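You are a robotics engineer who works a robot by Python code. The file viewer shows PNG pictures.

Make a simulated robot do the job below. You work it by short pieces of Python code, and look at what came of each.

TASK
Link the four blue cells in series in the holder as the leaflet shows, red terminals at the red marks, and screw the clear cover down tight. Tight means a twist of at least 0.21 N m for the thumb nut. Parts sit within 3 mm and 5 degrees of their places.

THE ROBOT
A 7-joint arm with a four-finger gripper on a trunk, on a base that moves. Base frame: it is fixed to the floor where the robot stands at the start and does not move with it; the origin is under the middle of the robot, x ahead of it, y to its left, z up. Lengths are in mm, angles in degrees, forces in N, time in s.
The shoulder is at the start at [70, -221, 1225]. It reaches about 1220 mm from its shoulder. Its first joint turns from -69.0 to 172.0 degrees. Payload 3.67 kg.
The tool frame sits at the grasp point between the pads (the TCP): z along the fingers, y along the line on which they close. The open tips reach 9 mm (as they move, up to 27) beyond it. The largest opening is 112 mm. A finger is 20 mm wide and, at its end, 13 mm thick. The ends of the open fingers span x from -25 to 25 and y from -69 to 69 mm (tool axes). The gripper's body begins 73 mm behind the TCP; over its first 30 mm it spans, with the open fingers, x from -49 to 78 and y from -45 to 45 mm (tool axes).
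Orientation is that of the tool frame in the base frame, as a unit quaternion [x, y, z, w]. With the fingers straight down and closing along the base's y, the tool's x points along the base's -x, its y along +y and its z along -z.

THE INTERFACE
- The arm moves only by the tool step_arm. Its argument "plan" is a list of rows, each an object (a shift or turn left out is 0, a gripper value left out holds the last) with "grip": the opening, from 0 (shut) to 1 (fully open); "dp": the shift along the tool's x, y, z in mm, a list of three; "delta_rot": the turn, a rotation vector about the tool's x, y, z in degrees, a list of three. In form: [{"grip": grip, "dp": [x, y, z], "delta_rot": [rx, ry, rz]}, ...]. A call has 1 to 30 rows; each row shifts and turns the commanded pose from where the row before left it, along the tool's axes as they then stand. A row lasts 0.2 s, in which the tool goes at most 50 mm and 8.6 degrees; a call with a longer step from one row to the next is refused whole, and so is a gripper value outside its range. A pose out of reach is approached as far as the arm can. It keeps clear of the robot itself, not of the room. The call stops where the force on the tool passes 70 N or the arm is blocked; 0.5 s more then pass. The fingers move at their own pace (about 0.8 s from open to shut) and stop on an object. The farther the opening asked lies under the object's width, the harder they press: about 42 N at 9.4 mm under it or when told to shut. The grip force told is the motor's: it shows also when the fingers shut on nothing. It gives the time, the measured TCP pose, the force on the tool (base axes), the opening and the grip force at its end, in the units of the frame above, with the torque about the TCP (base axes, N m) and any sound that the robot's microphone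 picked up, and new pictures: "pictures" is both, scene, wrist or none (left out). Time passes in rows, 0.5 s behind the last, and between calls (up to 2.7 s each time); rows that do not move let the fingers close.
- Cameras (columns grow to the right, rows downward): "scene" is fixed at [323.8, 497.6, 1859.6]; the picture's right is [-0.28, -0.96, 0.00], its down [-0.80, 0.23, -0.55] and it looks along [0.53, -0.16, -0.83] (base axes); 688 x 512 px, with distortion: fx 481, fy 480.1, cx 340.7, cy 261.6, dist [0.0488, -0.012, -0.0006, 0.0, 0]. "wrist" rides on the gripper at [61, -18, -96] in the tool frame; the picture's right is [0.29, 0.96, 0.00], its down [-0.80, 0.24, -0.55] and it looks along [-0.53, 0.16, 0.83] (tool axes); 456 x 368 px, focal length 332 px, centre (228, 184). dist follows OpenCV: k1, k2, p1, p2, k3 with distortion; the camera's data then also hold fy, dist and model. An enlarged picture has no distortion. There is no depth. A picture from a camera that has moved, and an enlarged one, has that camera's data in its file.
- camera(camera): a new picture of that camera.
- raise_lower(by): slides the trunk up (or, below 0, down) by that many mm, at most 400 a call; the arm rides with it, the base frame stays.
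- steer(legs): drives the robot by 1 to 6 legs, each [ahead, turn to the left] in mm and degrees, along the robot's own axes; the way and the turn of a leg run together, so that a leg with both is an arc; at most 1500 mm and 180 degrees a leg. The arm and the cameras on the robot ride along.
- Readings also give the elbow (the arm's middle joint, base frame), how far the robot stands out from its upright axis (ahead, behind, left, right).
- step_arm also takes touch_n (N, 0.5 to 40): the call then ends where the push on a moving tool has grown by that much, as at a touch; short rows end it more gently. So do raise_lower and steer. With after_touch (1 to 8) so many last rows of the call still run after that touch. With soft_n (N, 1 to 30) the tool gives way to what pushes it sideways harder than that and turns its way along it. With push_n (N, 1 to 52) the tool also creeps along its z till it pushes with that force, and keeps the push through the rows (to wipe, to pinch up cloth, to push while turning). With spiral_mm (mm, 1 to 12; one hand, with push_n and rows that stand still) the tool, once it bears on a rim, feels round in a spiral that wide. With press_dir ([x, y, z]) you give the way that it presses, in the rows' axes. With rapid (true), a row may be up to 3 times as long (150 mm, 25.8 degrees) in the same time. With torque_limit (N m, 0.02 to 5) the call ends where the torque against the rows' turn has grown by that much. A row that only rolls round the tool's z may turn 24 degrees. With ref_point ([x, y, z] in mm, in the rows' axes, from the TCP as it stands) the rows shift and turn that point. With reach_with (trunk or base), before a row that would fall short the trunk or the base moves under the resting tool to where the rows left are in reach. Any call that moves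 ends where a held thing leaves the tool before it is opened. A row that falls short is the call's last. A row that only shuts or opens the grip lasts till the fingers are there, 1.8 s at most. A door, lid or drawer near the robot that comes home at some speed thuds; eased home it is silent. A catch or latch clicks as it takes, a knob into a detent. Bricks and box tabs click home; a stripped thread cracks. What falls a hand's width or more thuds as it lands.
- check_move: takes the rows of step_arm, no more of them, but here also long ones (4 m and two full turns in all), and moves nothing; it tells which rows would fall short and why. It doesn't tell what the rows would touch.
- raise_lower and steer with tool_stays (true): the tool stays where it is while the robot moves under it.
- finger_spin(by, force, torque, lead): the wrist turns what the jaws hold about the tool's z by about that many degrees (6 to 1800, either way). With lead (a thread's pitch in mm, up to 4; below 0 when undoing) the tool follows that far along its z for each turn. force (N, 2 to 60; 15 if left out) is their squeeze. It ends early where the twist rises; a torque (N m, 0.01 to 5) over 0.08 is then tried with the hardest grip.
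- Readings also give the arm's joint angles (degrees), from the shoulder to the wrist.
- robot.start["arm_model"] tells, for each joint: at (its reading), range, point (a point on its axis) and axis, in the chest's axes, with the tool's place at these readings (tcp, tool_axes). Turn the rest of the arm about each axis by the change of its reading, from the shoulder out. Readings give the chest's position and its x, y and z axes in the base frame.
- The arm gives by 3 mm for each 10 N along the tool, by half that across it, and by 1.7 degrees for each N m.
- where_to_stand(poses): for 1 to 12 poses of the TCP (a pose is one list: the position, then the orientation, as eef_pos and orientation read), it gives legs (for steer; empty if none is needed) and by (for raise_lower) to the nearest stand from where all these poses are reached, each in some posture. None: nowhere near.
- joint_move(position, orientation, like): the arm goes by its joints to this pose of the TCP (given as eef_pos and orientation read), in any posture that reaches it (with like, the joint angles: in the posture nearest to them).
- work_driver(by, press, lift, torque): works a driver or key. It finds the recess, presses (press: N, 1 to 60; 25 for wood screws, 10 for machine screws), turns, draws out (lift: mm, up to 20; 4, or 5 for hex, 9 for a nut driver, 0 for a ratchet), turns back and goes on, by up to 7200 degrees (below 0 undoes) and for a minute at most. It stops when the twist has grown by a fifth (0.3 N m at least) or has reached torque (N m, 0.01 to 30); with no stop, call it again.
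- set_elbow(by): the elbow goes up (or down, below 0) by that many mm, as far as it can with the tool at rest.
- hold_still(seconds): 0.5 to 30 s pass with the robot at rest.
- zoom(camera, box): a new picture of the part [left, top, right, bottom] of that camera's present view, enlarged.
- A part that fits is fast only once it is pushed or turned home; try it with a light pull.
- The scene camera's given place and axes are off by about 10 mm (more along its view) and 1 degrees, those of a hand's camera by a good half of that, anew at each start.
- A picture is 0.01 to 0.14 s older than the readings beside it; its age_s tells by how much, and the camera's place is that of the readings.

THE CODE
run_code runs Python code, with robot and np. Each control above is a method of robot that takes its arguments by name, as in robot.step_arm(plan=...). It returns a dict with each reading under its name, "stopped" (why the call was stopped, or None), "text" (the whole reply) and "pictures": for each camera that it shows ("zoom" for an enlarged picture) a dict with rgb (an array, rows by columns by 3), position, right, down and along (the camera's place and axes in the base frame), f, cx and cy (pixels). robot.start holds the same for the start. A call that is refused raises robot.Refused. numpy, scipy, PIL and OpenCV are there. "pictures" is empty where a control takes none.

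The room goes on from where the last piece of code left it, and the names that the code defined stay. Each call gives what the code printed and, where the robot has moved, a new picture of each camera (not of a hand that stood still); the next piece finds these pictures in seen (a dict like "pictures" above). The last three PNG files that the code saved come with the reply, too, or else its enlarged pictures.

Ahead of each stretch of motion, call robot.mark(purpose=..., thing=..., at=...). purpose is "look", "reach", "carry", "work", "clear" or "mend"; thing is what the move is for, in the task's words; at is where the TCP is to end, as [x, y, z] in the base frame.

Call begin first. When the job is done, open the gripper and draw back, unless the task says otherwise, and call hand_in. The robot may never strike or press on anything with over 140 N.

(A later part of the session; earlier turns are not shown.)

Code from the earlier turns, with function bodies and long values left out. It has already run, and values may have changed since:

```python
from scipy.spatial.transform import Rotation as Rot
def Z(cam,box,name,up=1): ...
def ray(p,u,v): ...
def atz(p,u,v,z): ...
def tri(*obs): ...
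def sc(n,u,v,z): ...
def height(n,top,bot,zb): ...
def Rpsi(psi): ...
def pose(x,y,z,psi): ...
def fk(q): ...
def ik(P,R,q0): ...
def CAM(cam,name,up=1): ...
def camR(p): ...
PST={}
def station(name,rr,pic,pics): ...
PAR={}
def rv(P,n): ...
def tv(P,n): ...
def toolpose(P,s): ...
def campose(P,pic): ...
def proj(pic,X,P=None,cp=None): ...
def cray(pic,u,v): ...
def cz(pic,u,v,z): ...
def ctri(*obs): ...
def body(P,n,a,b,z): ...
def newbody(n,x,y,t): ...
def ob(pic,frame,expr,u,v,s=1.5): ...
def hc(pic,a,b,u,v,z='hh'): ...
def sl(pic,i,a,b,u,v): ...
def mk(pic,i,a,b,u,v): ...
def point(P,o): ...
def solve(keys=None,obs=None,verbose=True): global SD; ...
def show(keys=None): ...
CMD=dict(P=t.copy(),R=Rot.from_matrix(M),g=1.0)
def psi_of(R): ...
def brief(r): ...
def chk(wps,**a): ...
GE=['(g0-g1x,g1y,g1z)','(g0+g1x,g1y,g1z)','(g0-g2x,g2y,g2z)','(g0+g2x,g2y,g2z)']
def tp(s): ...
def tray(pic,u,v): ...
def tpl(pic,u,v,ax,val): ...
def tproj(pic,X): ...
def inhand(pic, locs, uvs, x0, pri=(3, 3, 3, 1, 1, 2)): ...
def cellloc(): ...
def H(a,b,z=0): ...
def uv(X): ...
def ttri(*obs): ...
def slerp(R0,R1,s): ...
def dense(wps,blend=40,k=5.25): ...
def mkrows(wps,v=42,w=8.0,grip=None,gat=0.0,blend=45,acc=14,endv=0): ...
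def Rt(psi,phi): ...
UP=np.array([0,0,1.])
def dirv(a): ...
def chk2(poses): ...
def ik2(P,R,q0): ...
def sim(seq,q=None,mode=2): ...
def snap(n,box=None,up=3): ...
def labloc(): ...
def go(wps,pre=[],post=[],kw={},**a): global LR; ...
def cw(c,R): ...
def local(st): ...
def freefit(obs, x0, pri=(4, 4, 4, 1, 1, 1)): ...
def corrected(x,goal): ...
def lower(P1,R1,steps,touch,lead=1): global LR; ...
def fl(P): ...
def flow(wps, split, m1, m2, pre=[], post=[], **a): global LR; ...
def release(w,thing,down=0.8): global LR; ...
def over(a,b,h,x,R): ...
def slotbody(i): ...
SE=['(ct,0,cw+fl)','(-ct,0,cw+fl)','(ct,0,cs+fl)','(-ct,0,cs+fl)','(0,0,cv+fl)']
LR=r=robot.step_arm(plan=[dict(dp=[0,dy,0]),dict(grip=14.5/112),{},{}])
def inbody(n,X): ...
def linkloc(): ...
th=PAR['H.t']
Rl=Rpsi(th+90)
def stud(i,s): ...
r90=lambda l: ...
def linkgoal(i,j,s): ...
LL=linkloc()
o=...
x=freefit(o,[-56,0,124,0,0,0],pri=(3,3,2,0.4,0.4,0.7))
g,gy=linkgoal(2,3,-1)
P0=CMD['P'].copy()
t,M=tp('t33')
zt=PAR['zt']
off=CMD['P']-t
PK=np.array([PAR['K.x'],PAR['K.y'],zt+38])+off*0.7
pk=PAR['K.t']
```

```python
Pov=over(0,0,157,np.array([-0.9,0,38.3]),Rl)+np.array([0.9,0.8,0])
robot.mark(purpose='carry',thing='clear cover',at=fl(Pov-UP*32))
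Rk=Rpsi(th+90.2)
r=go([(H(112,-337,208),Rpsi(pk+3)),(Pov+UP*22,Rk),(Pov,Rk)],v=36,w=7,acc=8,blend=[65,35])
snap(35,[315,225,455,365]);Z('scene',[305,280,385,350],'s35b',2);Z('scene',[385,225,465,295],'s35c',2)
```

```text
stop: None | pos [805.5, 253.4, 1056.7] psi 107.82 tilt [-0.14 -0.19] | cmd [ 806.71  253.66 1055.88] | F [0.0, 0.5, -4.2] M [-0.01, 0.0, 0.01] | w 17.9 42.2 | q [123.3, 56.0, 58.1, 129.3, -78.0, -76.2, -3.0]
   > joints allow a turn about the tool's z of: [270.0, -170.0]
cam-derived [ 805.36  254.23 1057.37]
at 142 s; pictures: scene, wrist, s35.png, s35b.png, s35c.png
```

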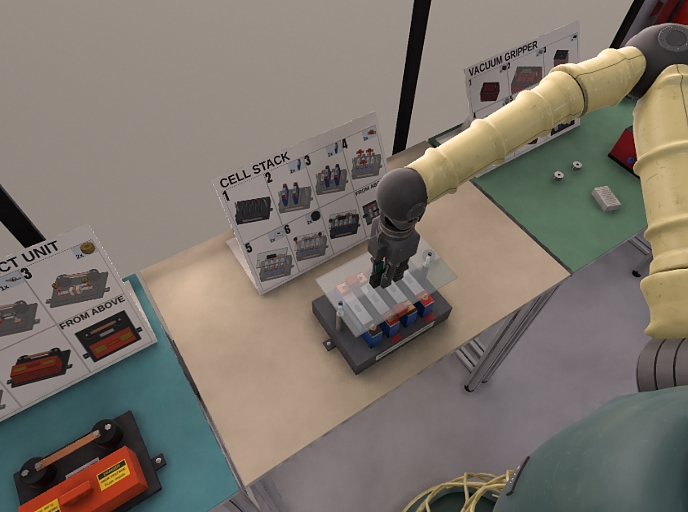

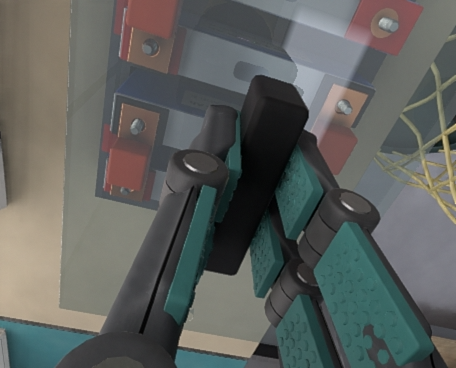

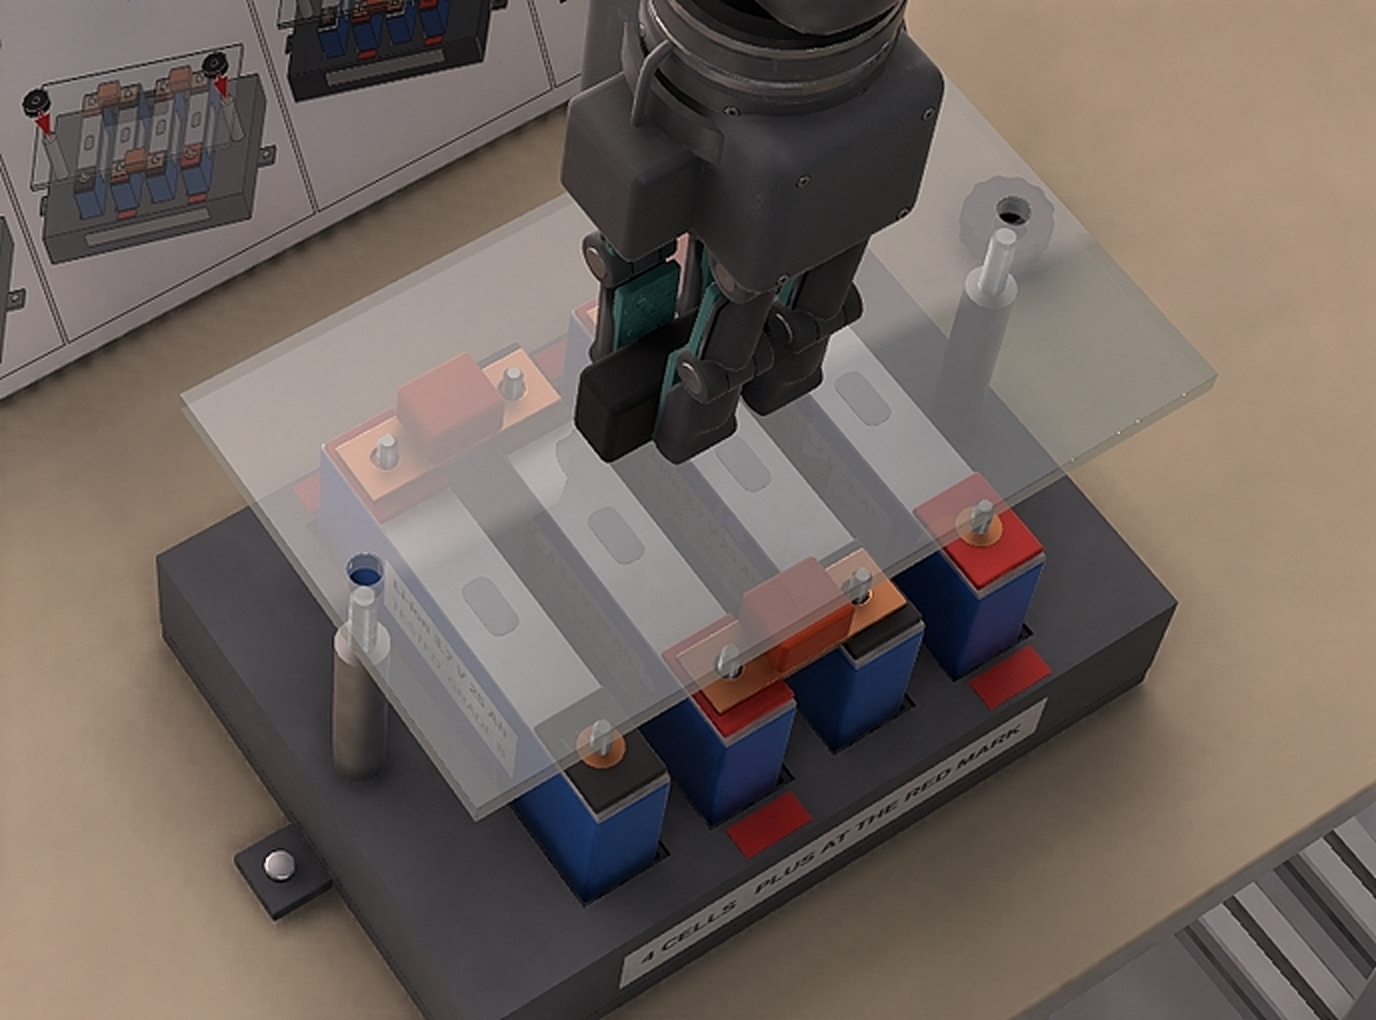

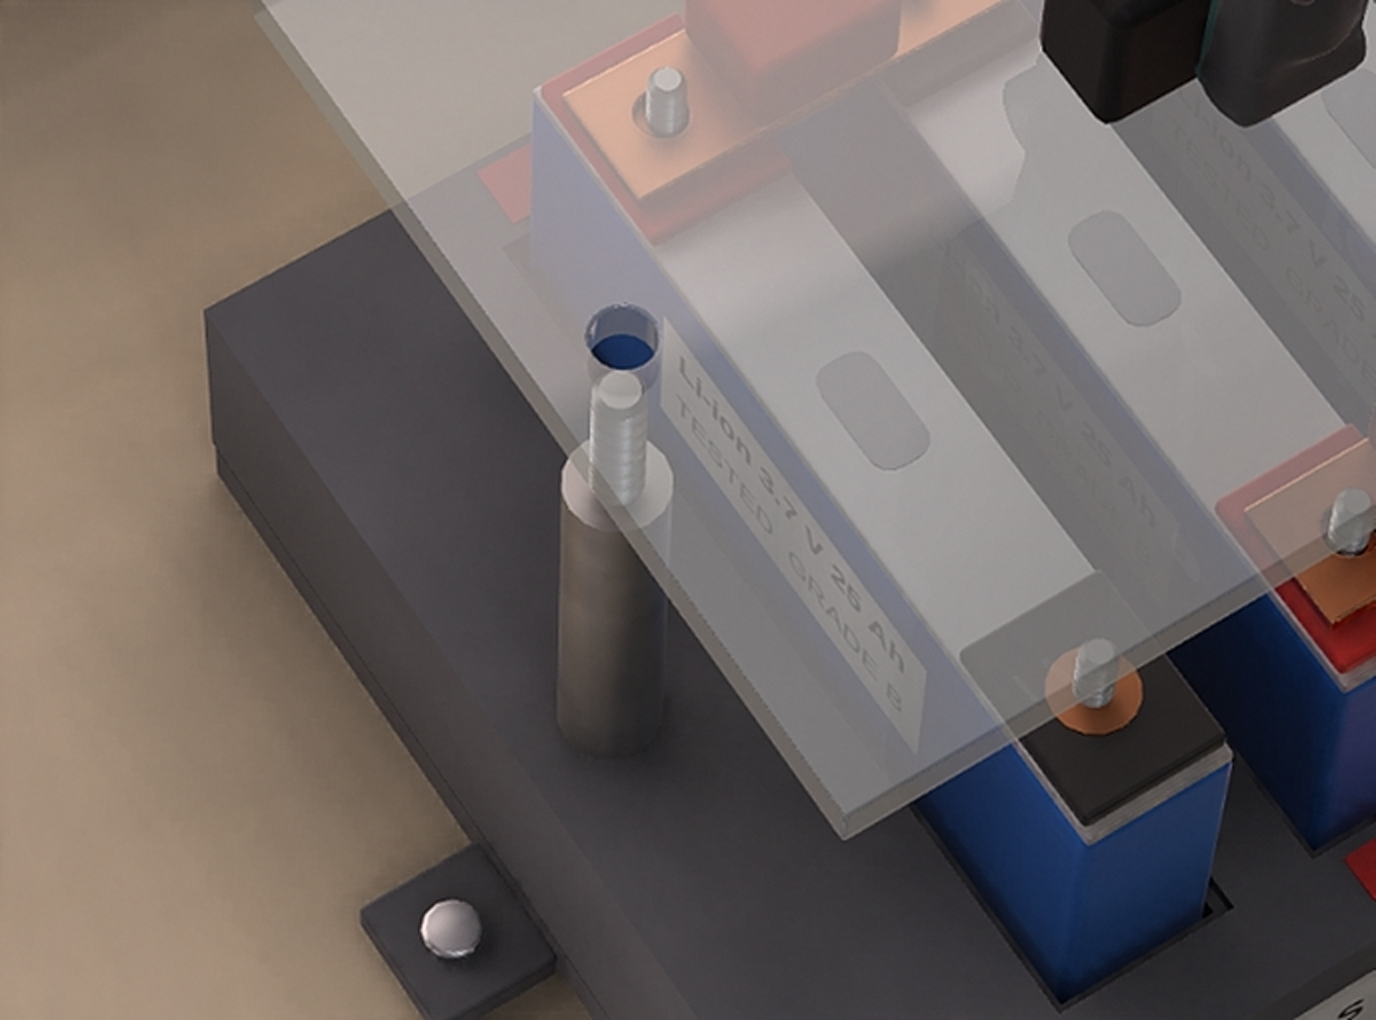

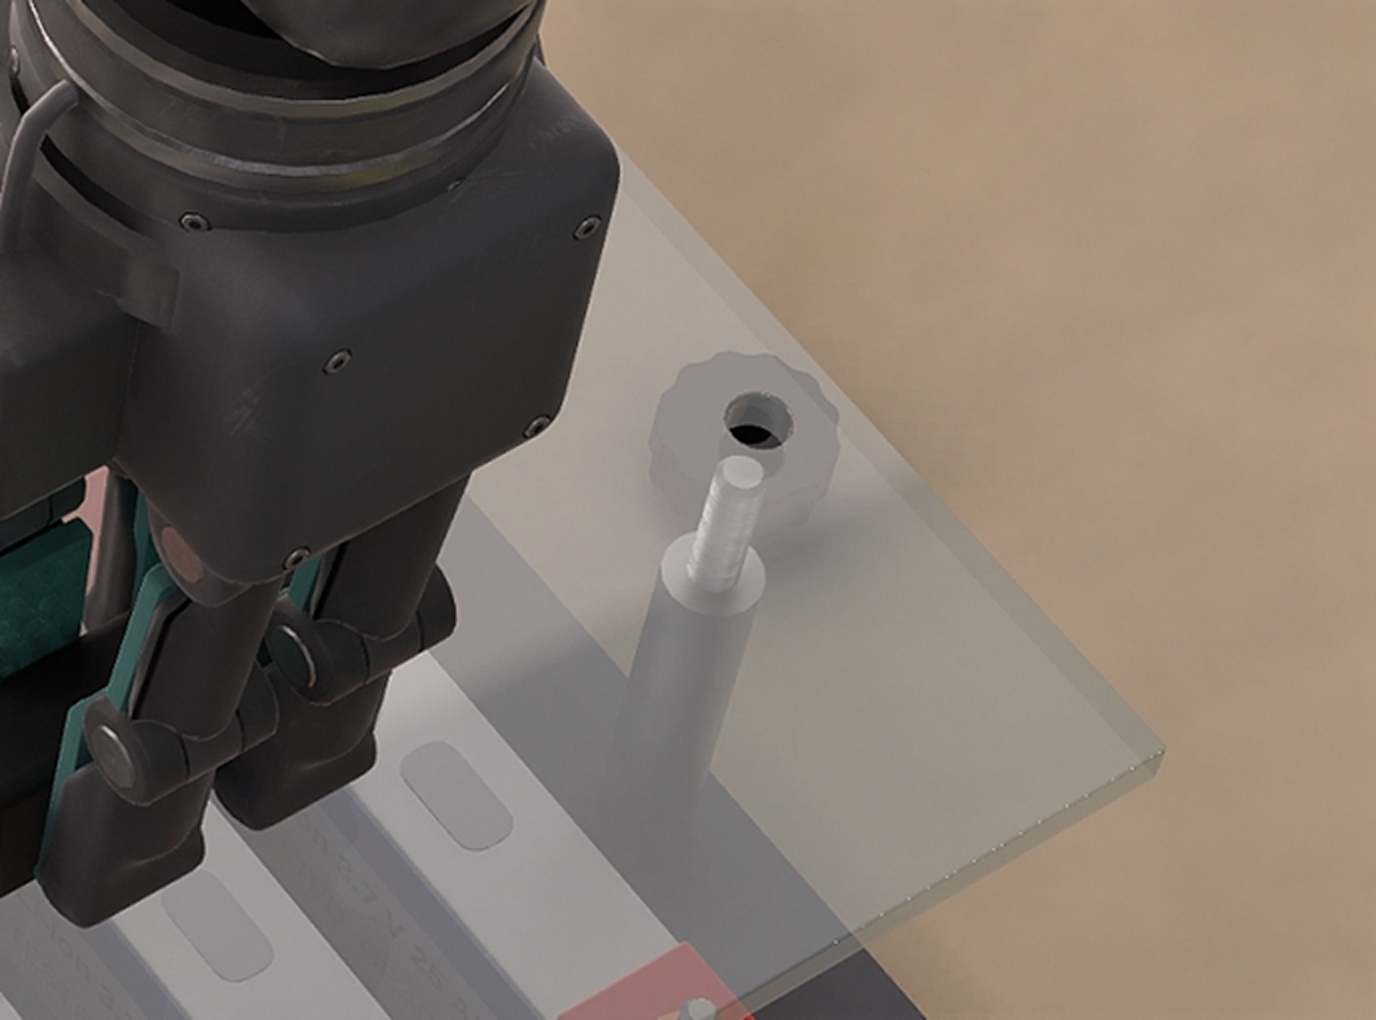

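View /workdir/runs/start0/w35.png

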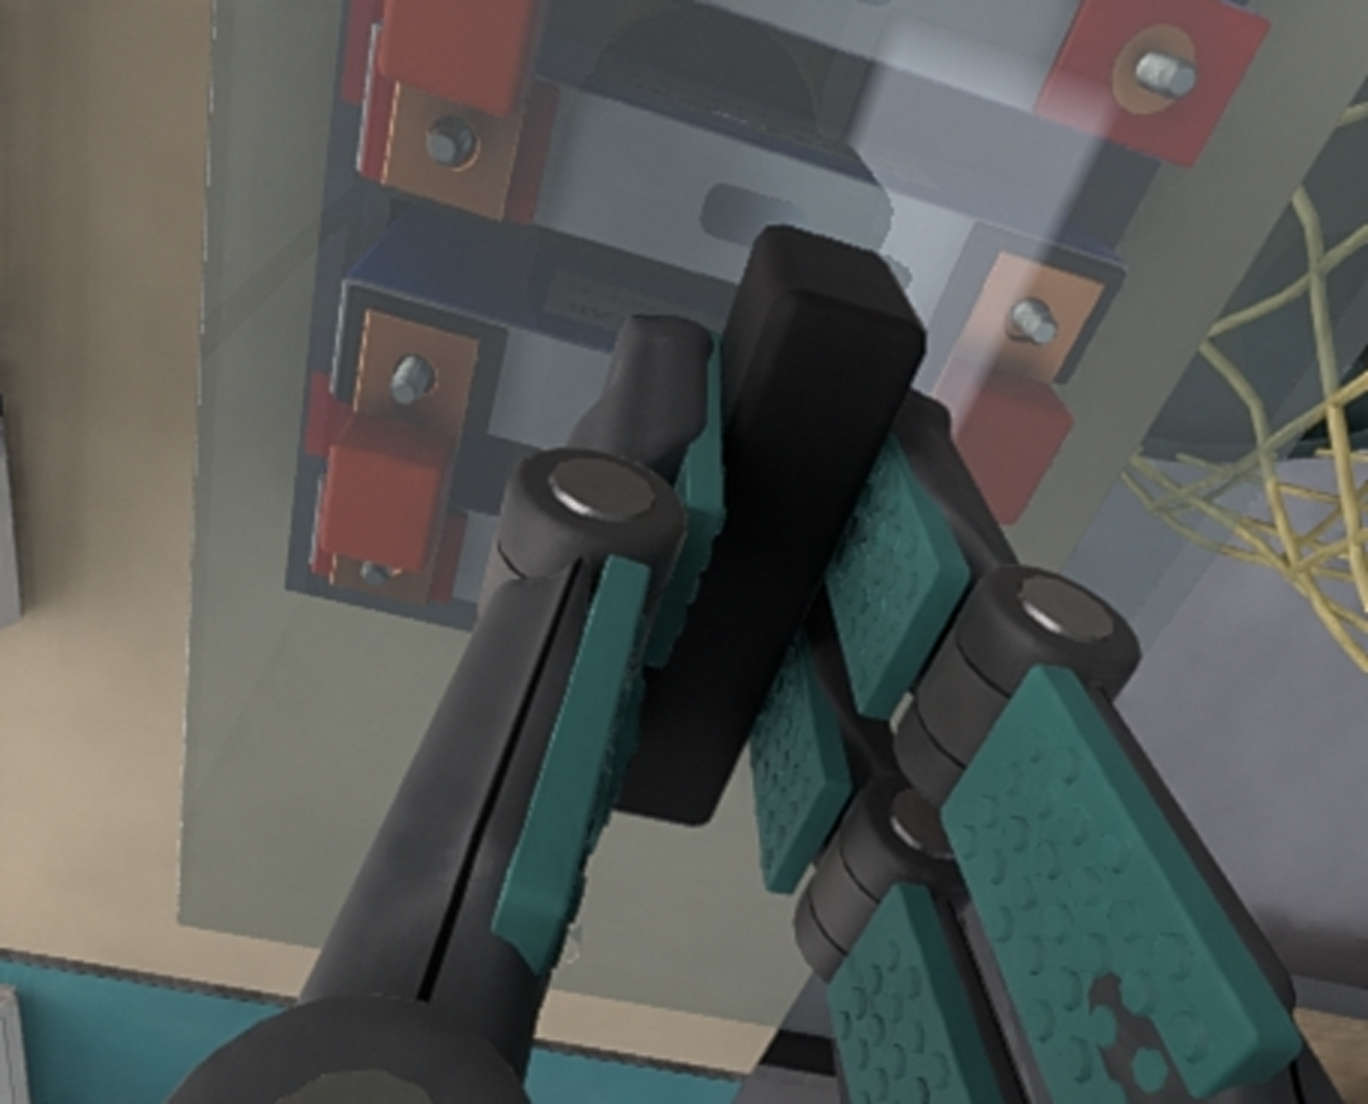

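```python
PST['s35c']='t35'
ob('w35','S4',SE[1],1155,69);ob('w35','S4',SE[3],1182,79,s=2);ob('w35','S3',SE[2],445,147,s=2);ob('w35','S3',SE[3],1043,330,s=2);ob('w35','S2',SE[2],405,392,s=2);ob('w35','S1',SE[2],373,574,s=2);hc('w35',1,1,284,590)
for e,q in zip(GE,[(338,361),(587,228),(296,558),(537,427)]): ob('s35c','T',e,*q)
for e,q in zip(GE,[(638,171),(726,262),(607,278),(690,369)]): ob('s34','T',e,*q)
ob('s35b','H','(0,pb,ptip)',621,389);ob('s35c','H','(0,-pb,ptip)',742,473)
newbody('K2',PAR['K.x'],PAR['K.y'],PAR['K.t'])
for e,q in [('(pb,0,kt)',(449,296)),('(-pb,0,kt)',(911,810)),('(ka,kb,kt)',(223,356)),('(-ka,kb,kt)',(733,953)),('(-ka,-kb,kt)',(1144,742))]: ob('s34','K2',e,*q)
ob('w34','K2','(ka,-kb,kt)',175,922,s=2)
solve();t4,M4=tp('t34');t5,M5=tp('t35')
pts=np.array([body(PAR,'K2',a,0,PAR['kt']) for a in (114,-114)]);pts=(M5@(M4.T@(pts-t4).T)).T+t5
print('holes by rigid transfer',[(uv(p),round(p[2]-PAR['zt'],2)) for p in pts])
ka,kb,kt=PAR['ka'],PAR['kb'],PAR['kt']
o=[('s35b',(0,114,kt),(622,337),1.5),('s35c',(0,-114,kt),(759,420),1.5),('s35b',(-kb,ka,kt),(848,812),2),('s35c',(-kb,-ka,kt),(1167,747),2),('s35',(kb,ka,kt),(181,395),2),('w35',(kb,ka,kt),(176,921),2)]
for q,h in [((926,340),36),((706,826),36),((770,226),7),((880,254),7)]:
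    o.append(('w35',r90(inbody('K2',cz('w34',*q,PAR['zt']+h))),q,2))
x=freefit(o,[0,0,158,0,0,0],pri=(3,3,1,0.3,0.3,0.7));Rc=Rot.from_rotvec(x[3:],degrees=True);print(x[:3]+Rc.apply([[0,114,0],[0,-114,0]]))
```

```text
rms 0.6
  out s9 U (cs-45.3,0,74+ct) [1.6 6.9]
t34 [1020.7   -32.54  899.47] psi 14.79 tilt [-0.33  0.22] cmd [ 806.71  253.66 1055.88] 108.05
t35 [ 805.69  253.39 1057.29] psi 107.83 tilt [-0.01 -0.13] cmd [ 806.71  253.66 1055.88] 108.05
holes by rigid transfer [(array([  0.38, 114.23]), np.float64(165.26)), (array([   0.09, -113.76]), np.float64(163.86))]
pose a,b,h,ra,rb,rz [  0.31  -0.21 158.66   0.21   0.08  -0.06] sd [0.11 0.1  0.16 0.1  0.18 0.06] 
 res [-0.1  0.2 -0.8  0.2 -0.6  1.1 -0.1 -0.7 -1.3 -0.6 -0.2 -0.3  0.4 -0.4 -0.5  1.1  0.5 -0.9  1.  -0.7]
[[   0.43  113.79  159.08]
 [   0.19 -114.21  158.23]]
at 142 s; pictures: none, as the robot has not moved
```

```python
x[4]=0
P1,R1_=corrected(x,[0.15,0,155.7])
r=lower(P1,R1_,[2,2,2,3,4,4,4,4,2.5,1.5,1.5,1.5,1.5,1.5],8)
snap(36,[315,235,455,370],up=2)
```

```text
stop: stopped in row 15: the force on the tool changed by as much as was asked; the commanded pose now lies on the row's line, as far along as the tool got | pos [805.0, 253.9, 1024.6] psi 107.98 tilt [-0.  0.] | cmd [ 806.44  253.95 1024.6 ] | F [0.5, 1.0, -0.7] M [-0.64, -0.2, -0.02] | w 17.9 41.3 | q [121.5, 55.2, 55.8, 129.5, -81.0, -73.5, -2.2]
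   > joints allow a turn about the tool's z of: [270.0, -170.0]
   > stopped in row 15: the force on the tool changed by as much as was asked; the commanded pose now lies on the row's line, as far along as the tool got
cam-derived [ 806.06  253.79 1025.05]
at 146 s; pictures: scene, wrist, w36.png, s36.png
```

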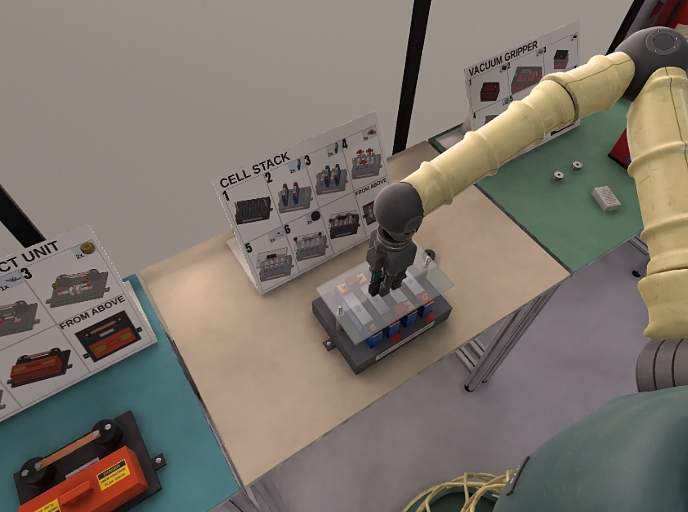

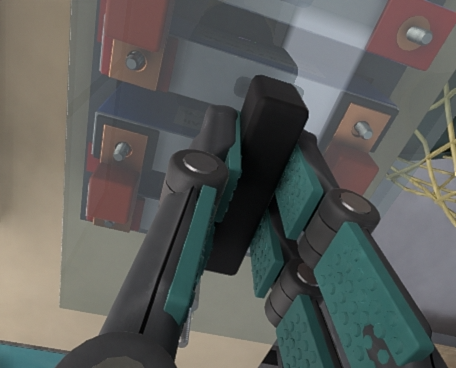

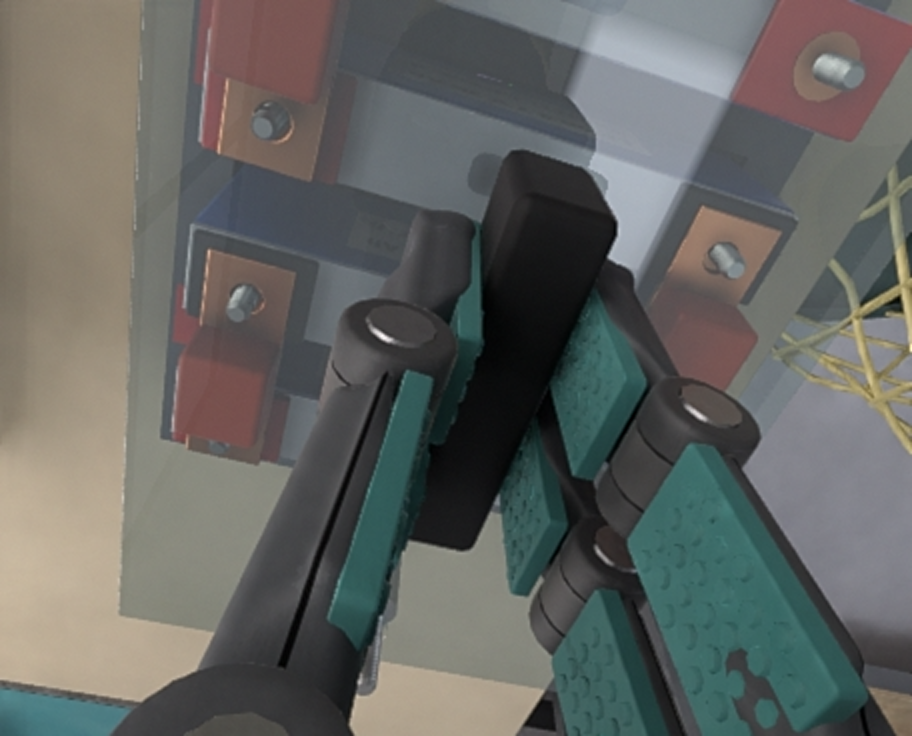

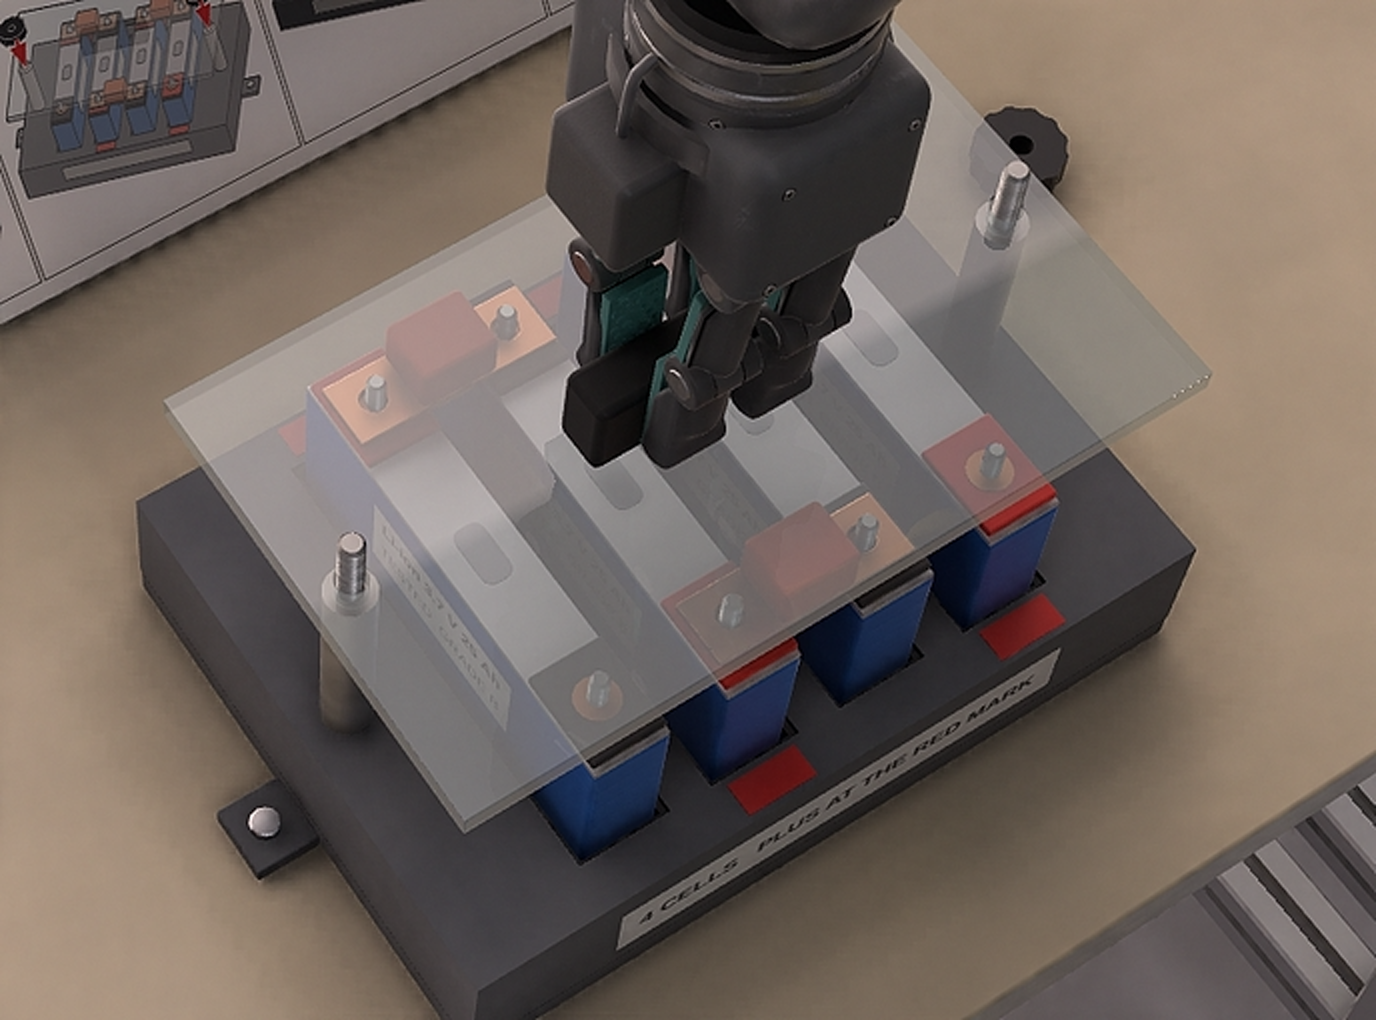

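```python
release(36,'clear cover',0.6)
zt=PAR['zt'];PN=np.array([PAR['N1.x'],PAR['N1.y'],zt+31])
print('nut dia',np.linalg.norm(cz('w21',54,385,zt+16)-cz('w21',190,410,zt+16)))
robot.mark(purpose='reach',thing='first thumb nut',at=fl(PN))
P0=CMD['P'].copy()
r=go([(np.r_[P0[:2],zt+215],Rl),(np.r_[PN[:2],zt+205],Rl),(PN+UP*35,Rl)],v=40,acc=12,blend=[20,50],grip=52,gat=0.3)
snap(37,[315,235,455,370]);Z('wrist',[190,70,310,190],'w37a',2)
```

```text
stop: None | pos [805.0, 253.8, 1024.1] psi 107.98 tilt [-0.16 -0.03] | cmd [ 806.44  253.95 1024.  ] | F [-0.2, -0.4, -1.2] M [0.0, -0.01, -0.03] | w 35.7 0.0 | q [121.5, 55.3, 55.8, 129.5, -81.0, -73.4, -2.2]
   > joints allow a turn about the tool's z of: [270.0, -170.0]
nut dia 32.10838324574181
stop: None | pos [933.1, 81.9, 927.2] psi 108.14 tilt [ 0.03 -0.16] | cmd [932.98  84.38 926.56] | F [0.0, -0.3, -0.2] M [-0.01, 0.05, -0.01] | w 51.5 0.1 | q [122.5, 77.9, 44.4, 123.9, -92.2, -74.9, -26.2]
   > joints allow a turn about the tool's z of: [190.0, -140.0]
cam-derived [931.34  83.42 925.83]
at 150 s; pictures: scene, wrist, w37.png, s37.png, w37a.png
```

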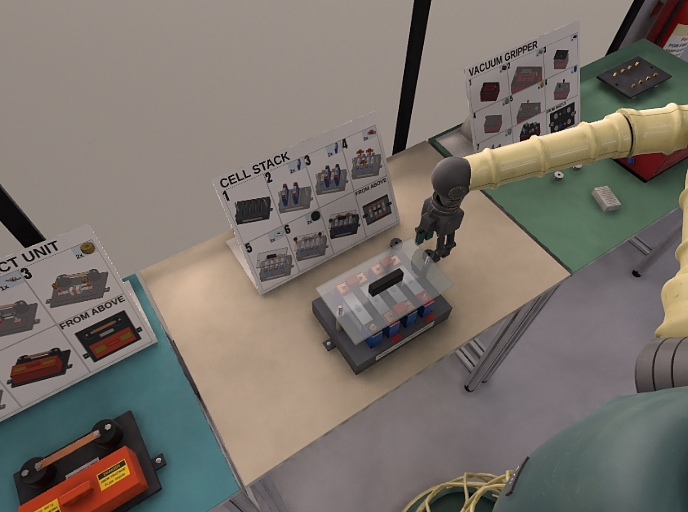

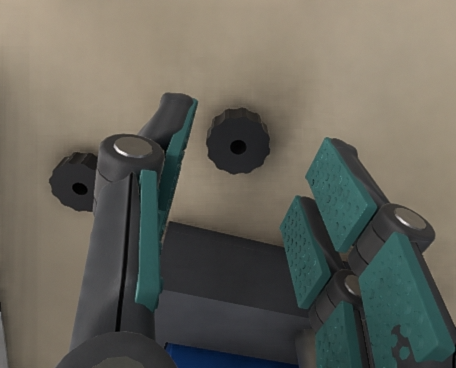

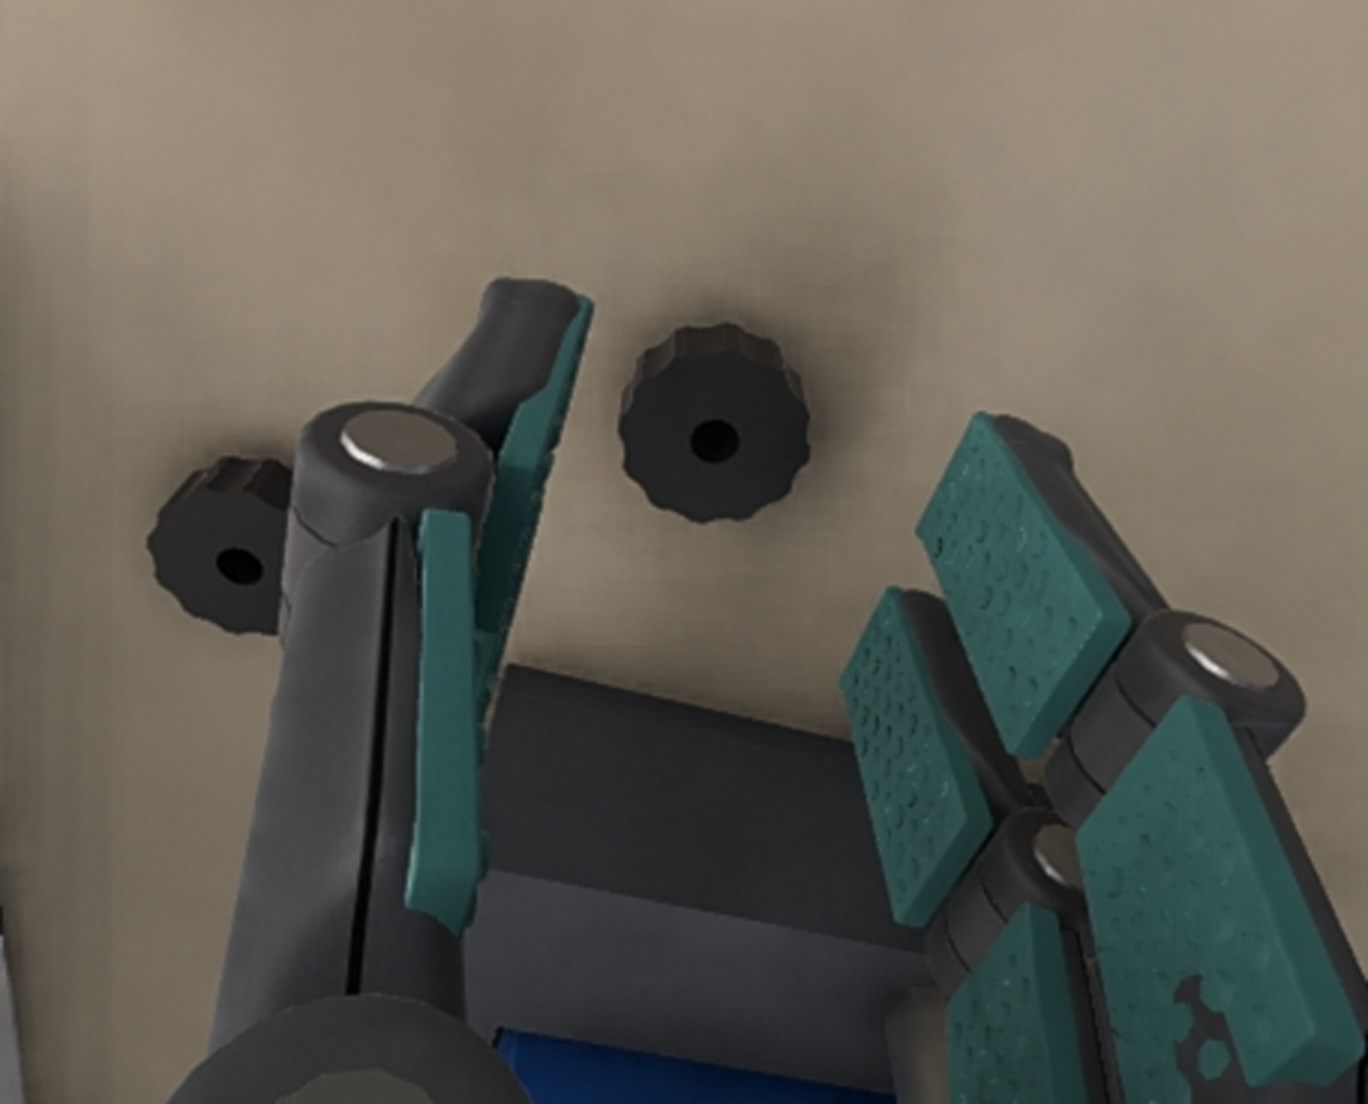

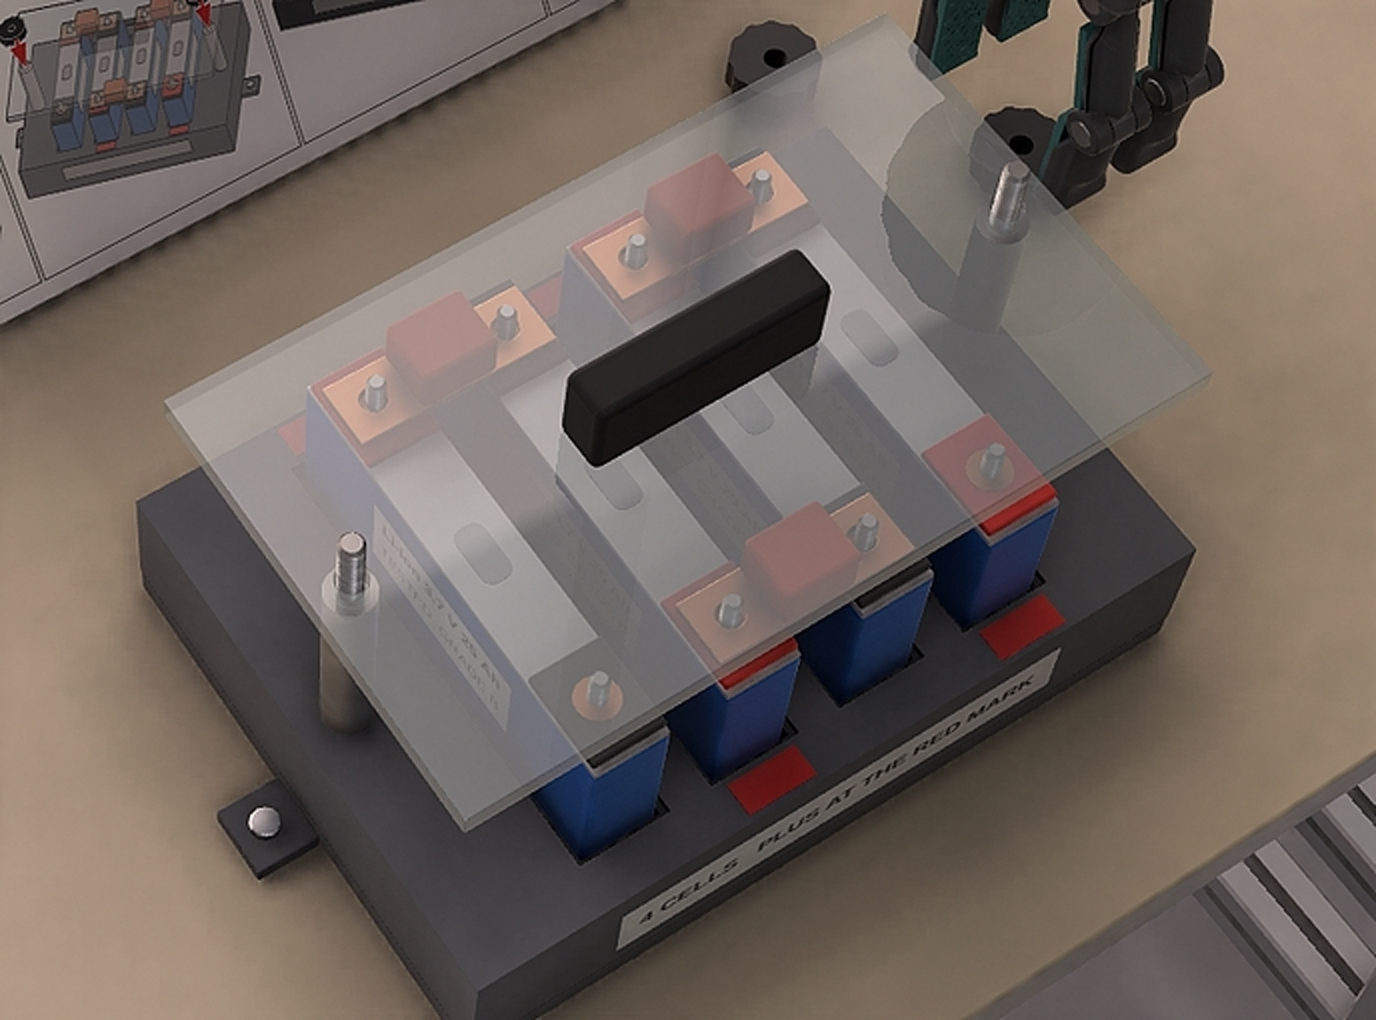

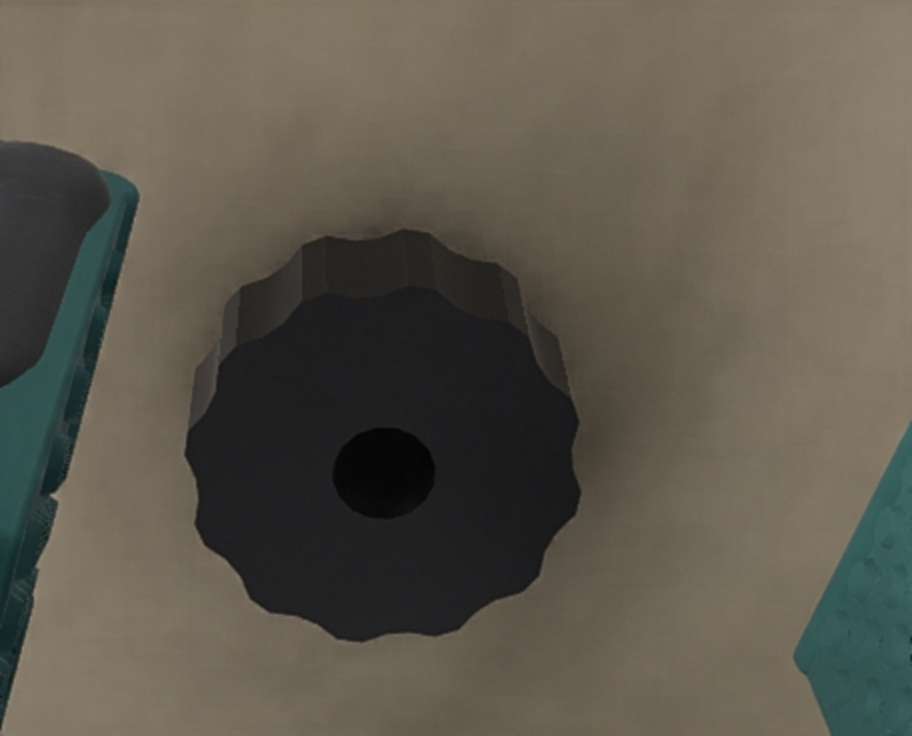

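```python
ob('w37a','N1','(0,0,nh)',384,473,s=2);ob('w37','N2','(0,0,nh)',240,566);hc('w37',1,-1,508,663,'0')
solve();t,M=tp('t37');show(['N1.x','N1.y','N2.x','N2.y','nh'])
top=cz('w37a',421,288,zt+16);o_,d_=cray('w37a',416,230);tt=np.dot(top[:2]-o_[:2],d_[:2])/np.dot(d_[:2],d_[:2]);print('nut height',top[2]-(o_+tt*d_)[2],'hole',np.linalg.norm(cz('w37a',333,473,zt+16)-cz('w37a',435,473,zt+16)))
zt=PAR['zt'];off=CMD['P']-t
PN=np.array([PAR['N1.x'],PAR['N1.y'],zt+31])+off*0.8
r=go([(PN,Rl)],v=20,acc=8,post=[dict(grip=20/112),{},{}])
snap(38);Z('wrist',[190,110,310,230],'w38a',2)
```

```text
rms 0.6
  out s9 U (cs-45.3,0,74+ct) [1.6 6.9]
t37 [932.06  82.41 926.39] psi 108.09 tilt [ 0.   -0.14] cmd [932.98  84.38 926.56] 107.85
N1.x=932.65±0.31; N1.y=84.46±0.29; N2.x=987.42±0.36; N2.y=152.70±0.31; nh=16.21±0.39
nut height 12.21319523865327 hole 8.180451876570178
stop: None | pos [933.2, 84.4, 890.9] psi 108.14 tilt [-0.07 -0.09] | cmd [933.39  86.03 891.67] | F [0.7, 0.3, -1.2] M [0.0, 0.03, -0.02] | w 29.6 35.6 | q [119.8, 76.3, 42.5, 122.9, -94.3, -70.8, -25.4]
   > mean force: [-0.05, -0.35, 0.19]
   > joints allow a turn about the tool's z of: [190.0, -140.0]
cam-derived [932.14  85.19 891.17]
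at 152 s; pictures: scene, wrist, w38.png, w38a.png
```

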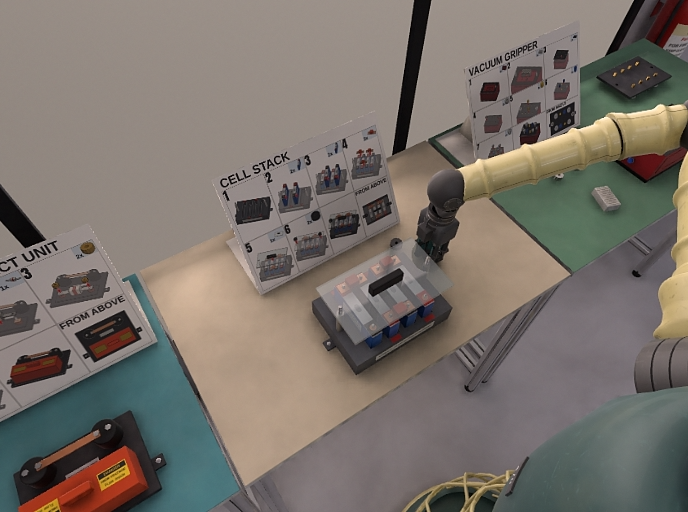

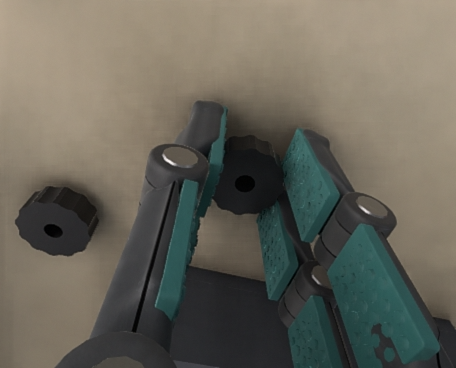

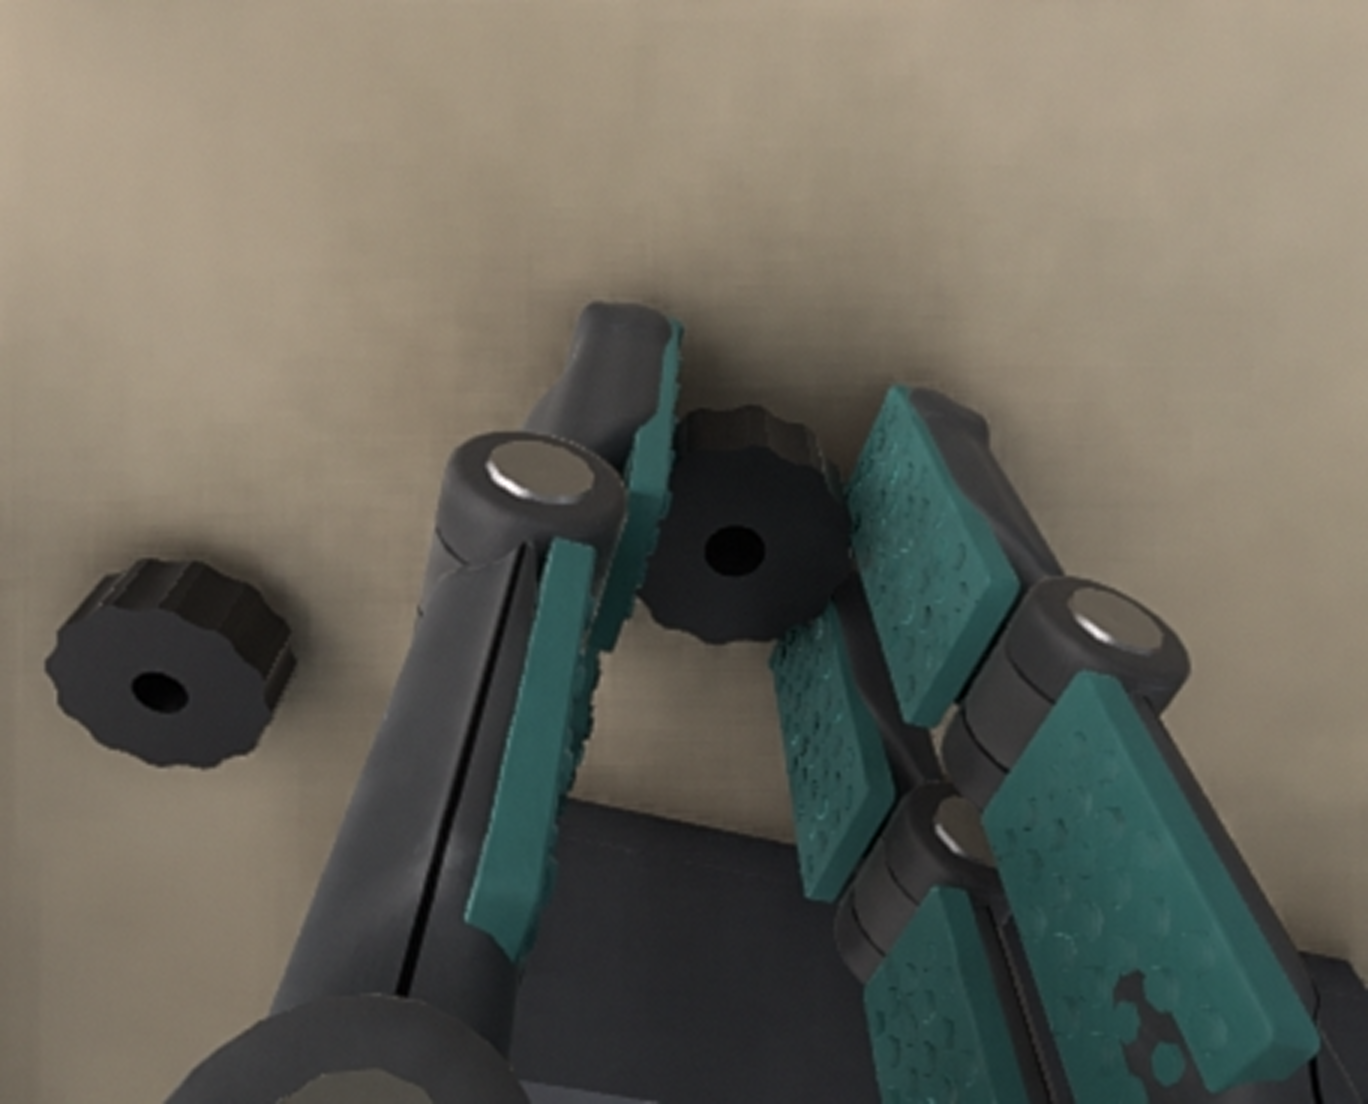

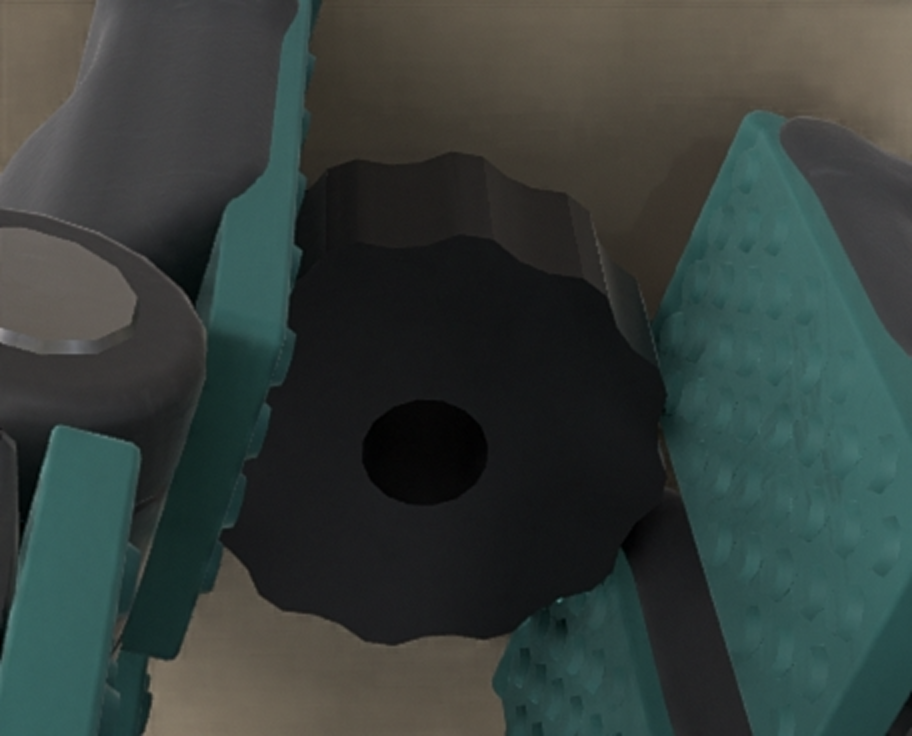

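```python
ob('w38','N2','(0,0,nh)',160,692);local('t38')
t,M=toolpose(PAR,'t38');ntz=t[2]-(PAR['zt']+PAR['nh']);print('nut top in tool',tpl('w38a',425,452,2,ntz))
Pov=H(0,-114,157+ntz+16)+np.array([0.9,0.9,0]);Rn1=Rpsi(240)
wp=[(np.r_[CMD['P'][:2],zt+205],Rpsi(170)),(Pov+UP*17,Rpsi(232)),(Pov,Rn1)]
chk(wp,v=36,acc=10,blend=[45,20]);sim(wp)
robot.mark(purpose='carry',thing='first thumb nut',at=fl(Pov-UP*8))
r=go(wp,v=36,acc=10,blend=[45,20])
snap(39,[390,205,475,285]);Z('wrist',[190,90,320,230],'w39a',2)
```

```text
rms 0.04
t38 [932.68  84.89 891.14] psi 108.11 tilt [-0.1  -0.06] cmd [933.39  86.03 891.67] 107.85
nut top in tool [ 0.45  0.04 14.4 ]
20 every row is in reach
[133.  79.  50. 124. -82. -88. -90.] max q6 -72 wrist [  70. -199.] 426 elbow [-183. -608.] 437
[ 130.   71.   53.  133.  -80.  -83. -137.] max q6 -83 wrist [   1. -113.] 426 elbow [-142. -571.] 474
[ 129.   71.   53.  133.  -81.  -82. -145.] max q6 -82 wrist [   1. -113.] 409 elbow [-139. -570.] 469
stop: None | pos [840.2, 144.2, 1047.6] psi -120.00 tilt [0.36 0.07] | cmd [ 841.32  146.15 1047.93] | F [-0.3, -1.0, 0.3] M [-0.01, 0.03, 0.02] | w 29.6 36.1 | q [129.1, 71.5, 52.6, 133.0, -81.3, -82.1, -145.0]
   > joints allow a turn about the tool's z of: [320.0, -20.0]
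cam-derived [ 838.63  144.62 1047.87]
at 156 s; pictures: scene, wrist, w39.png, s39.png, w39a.png
```

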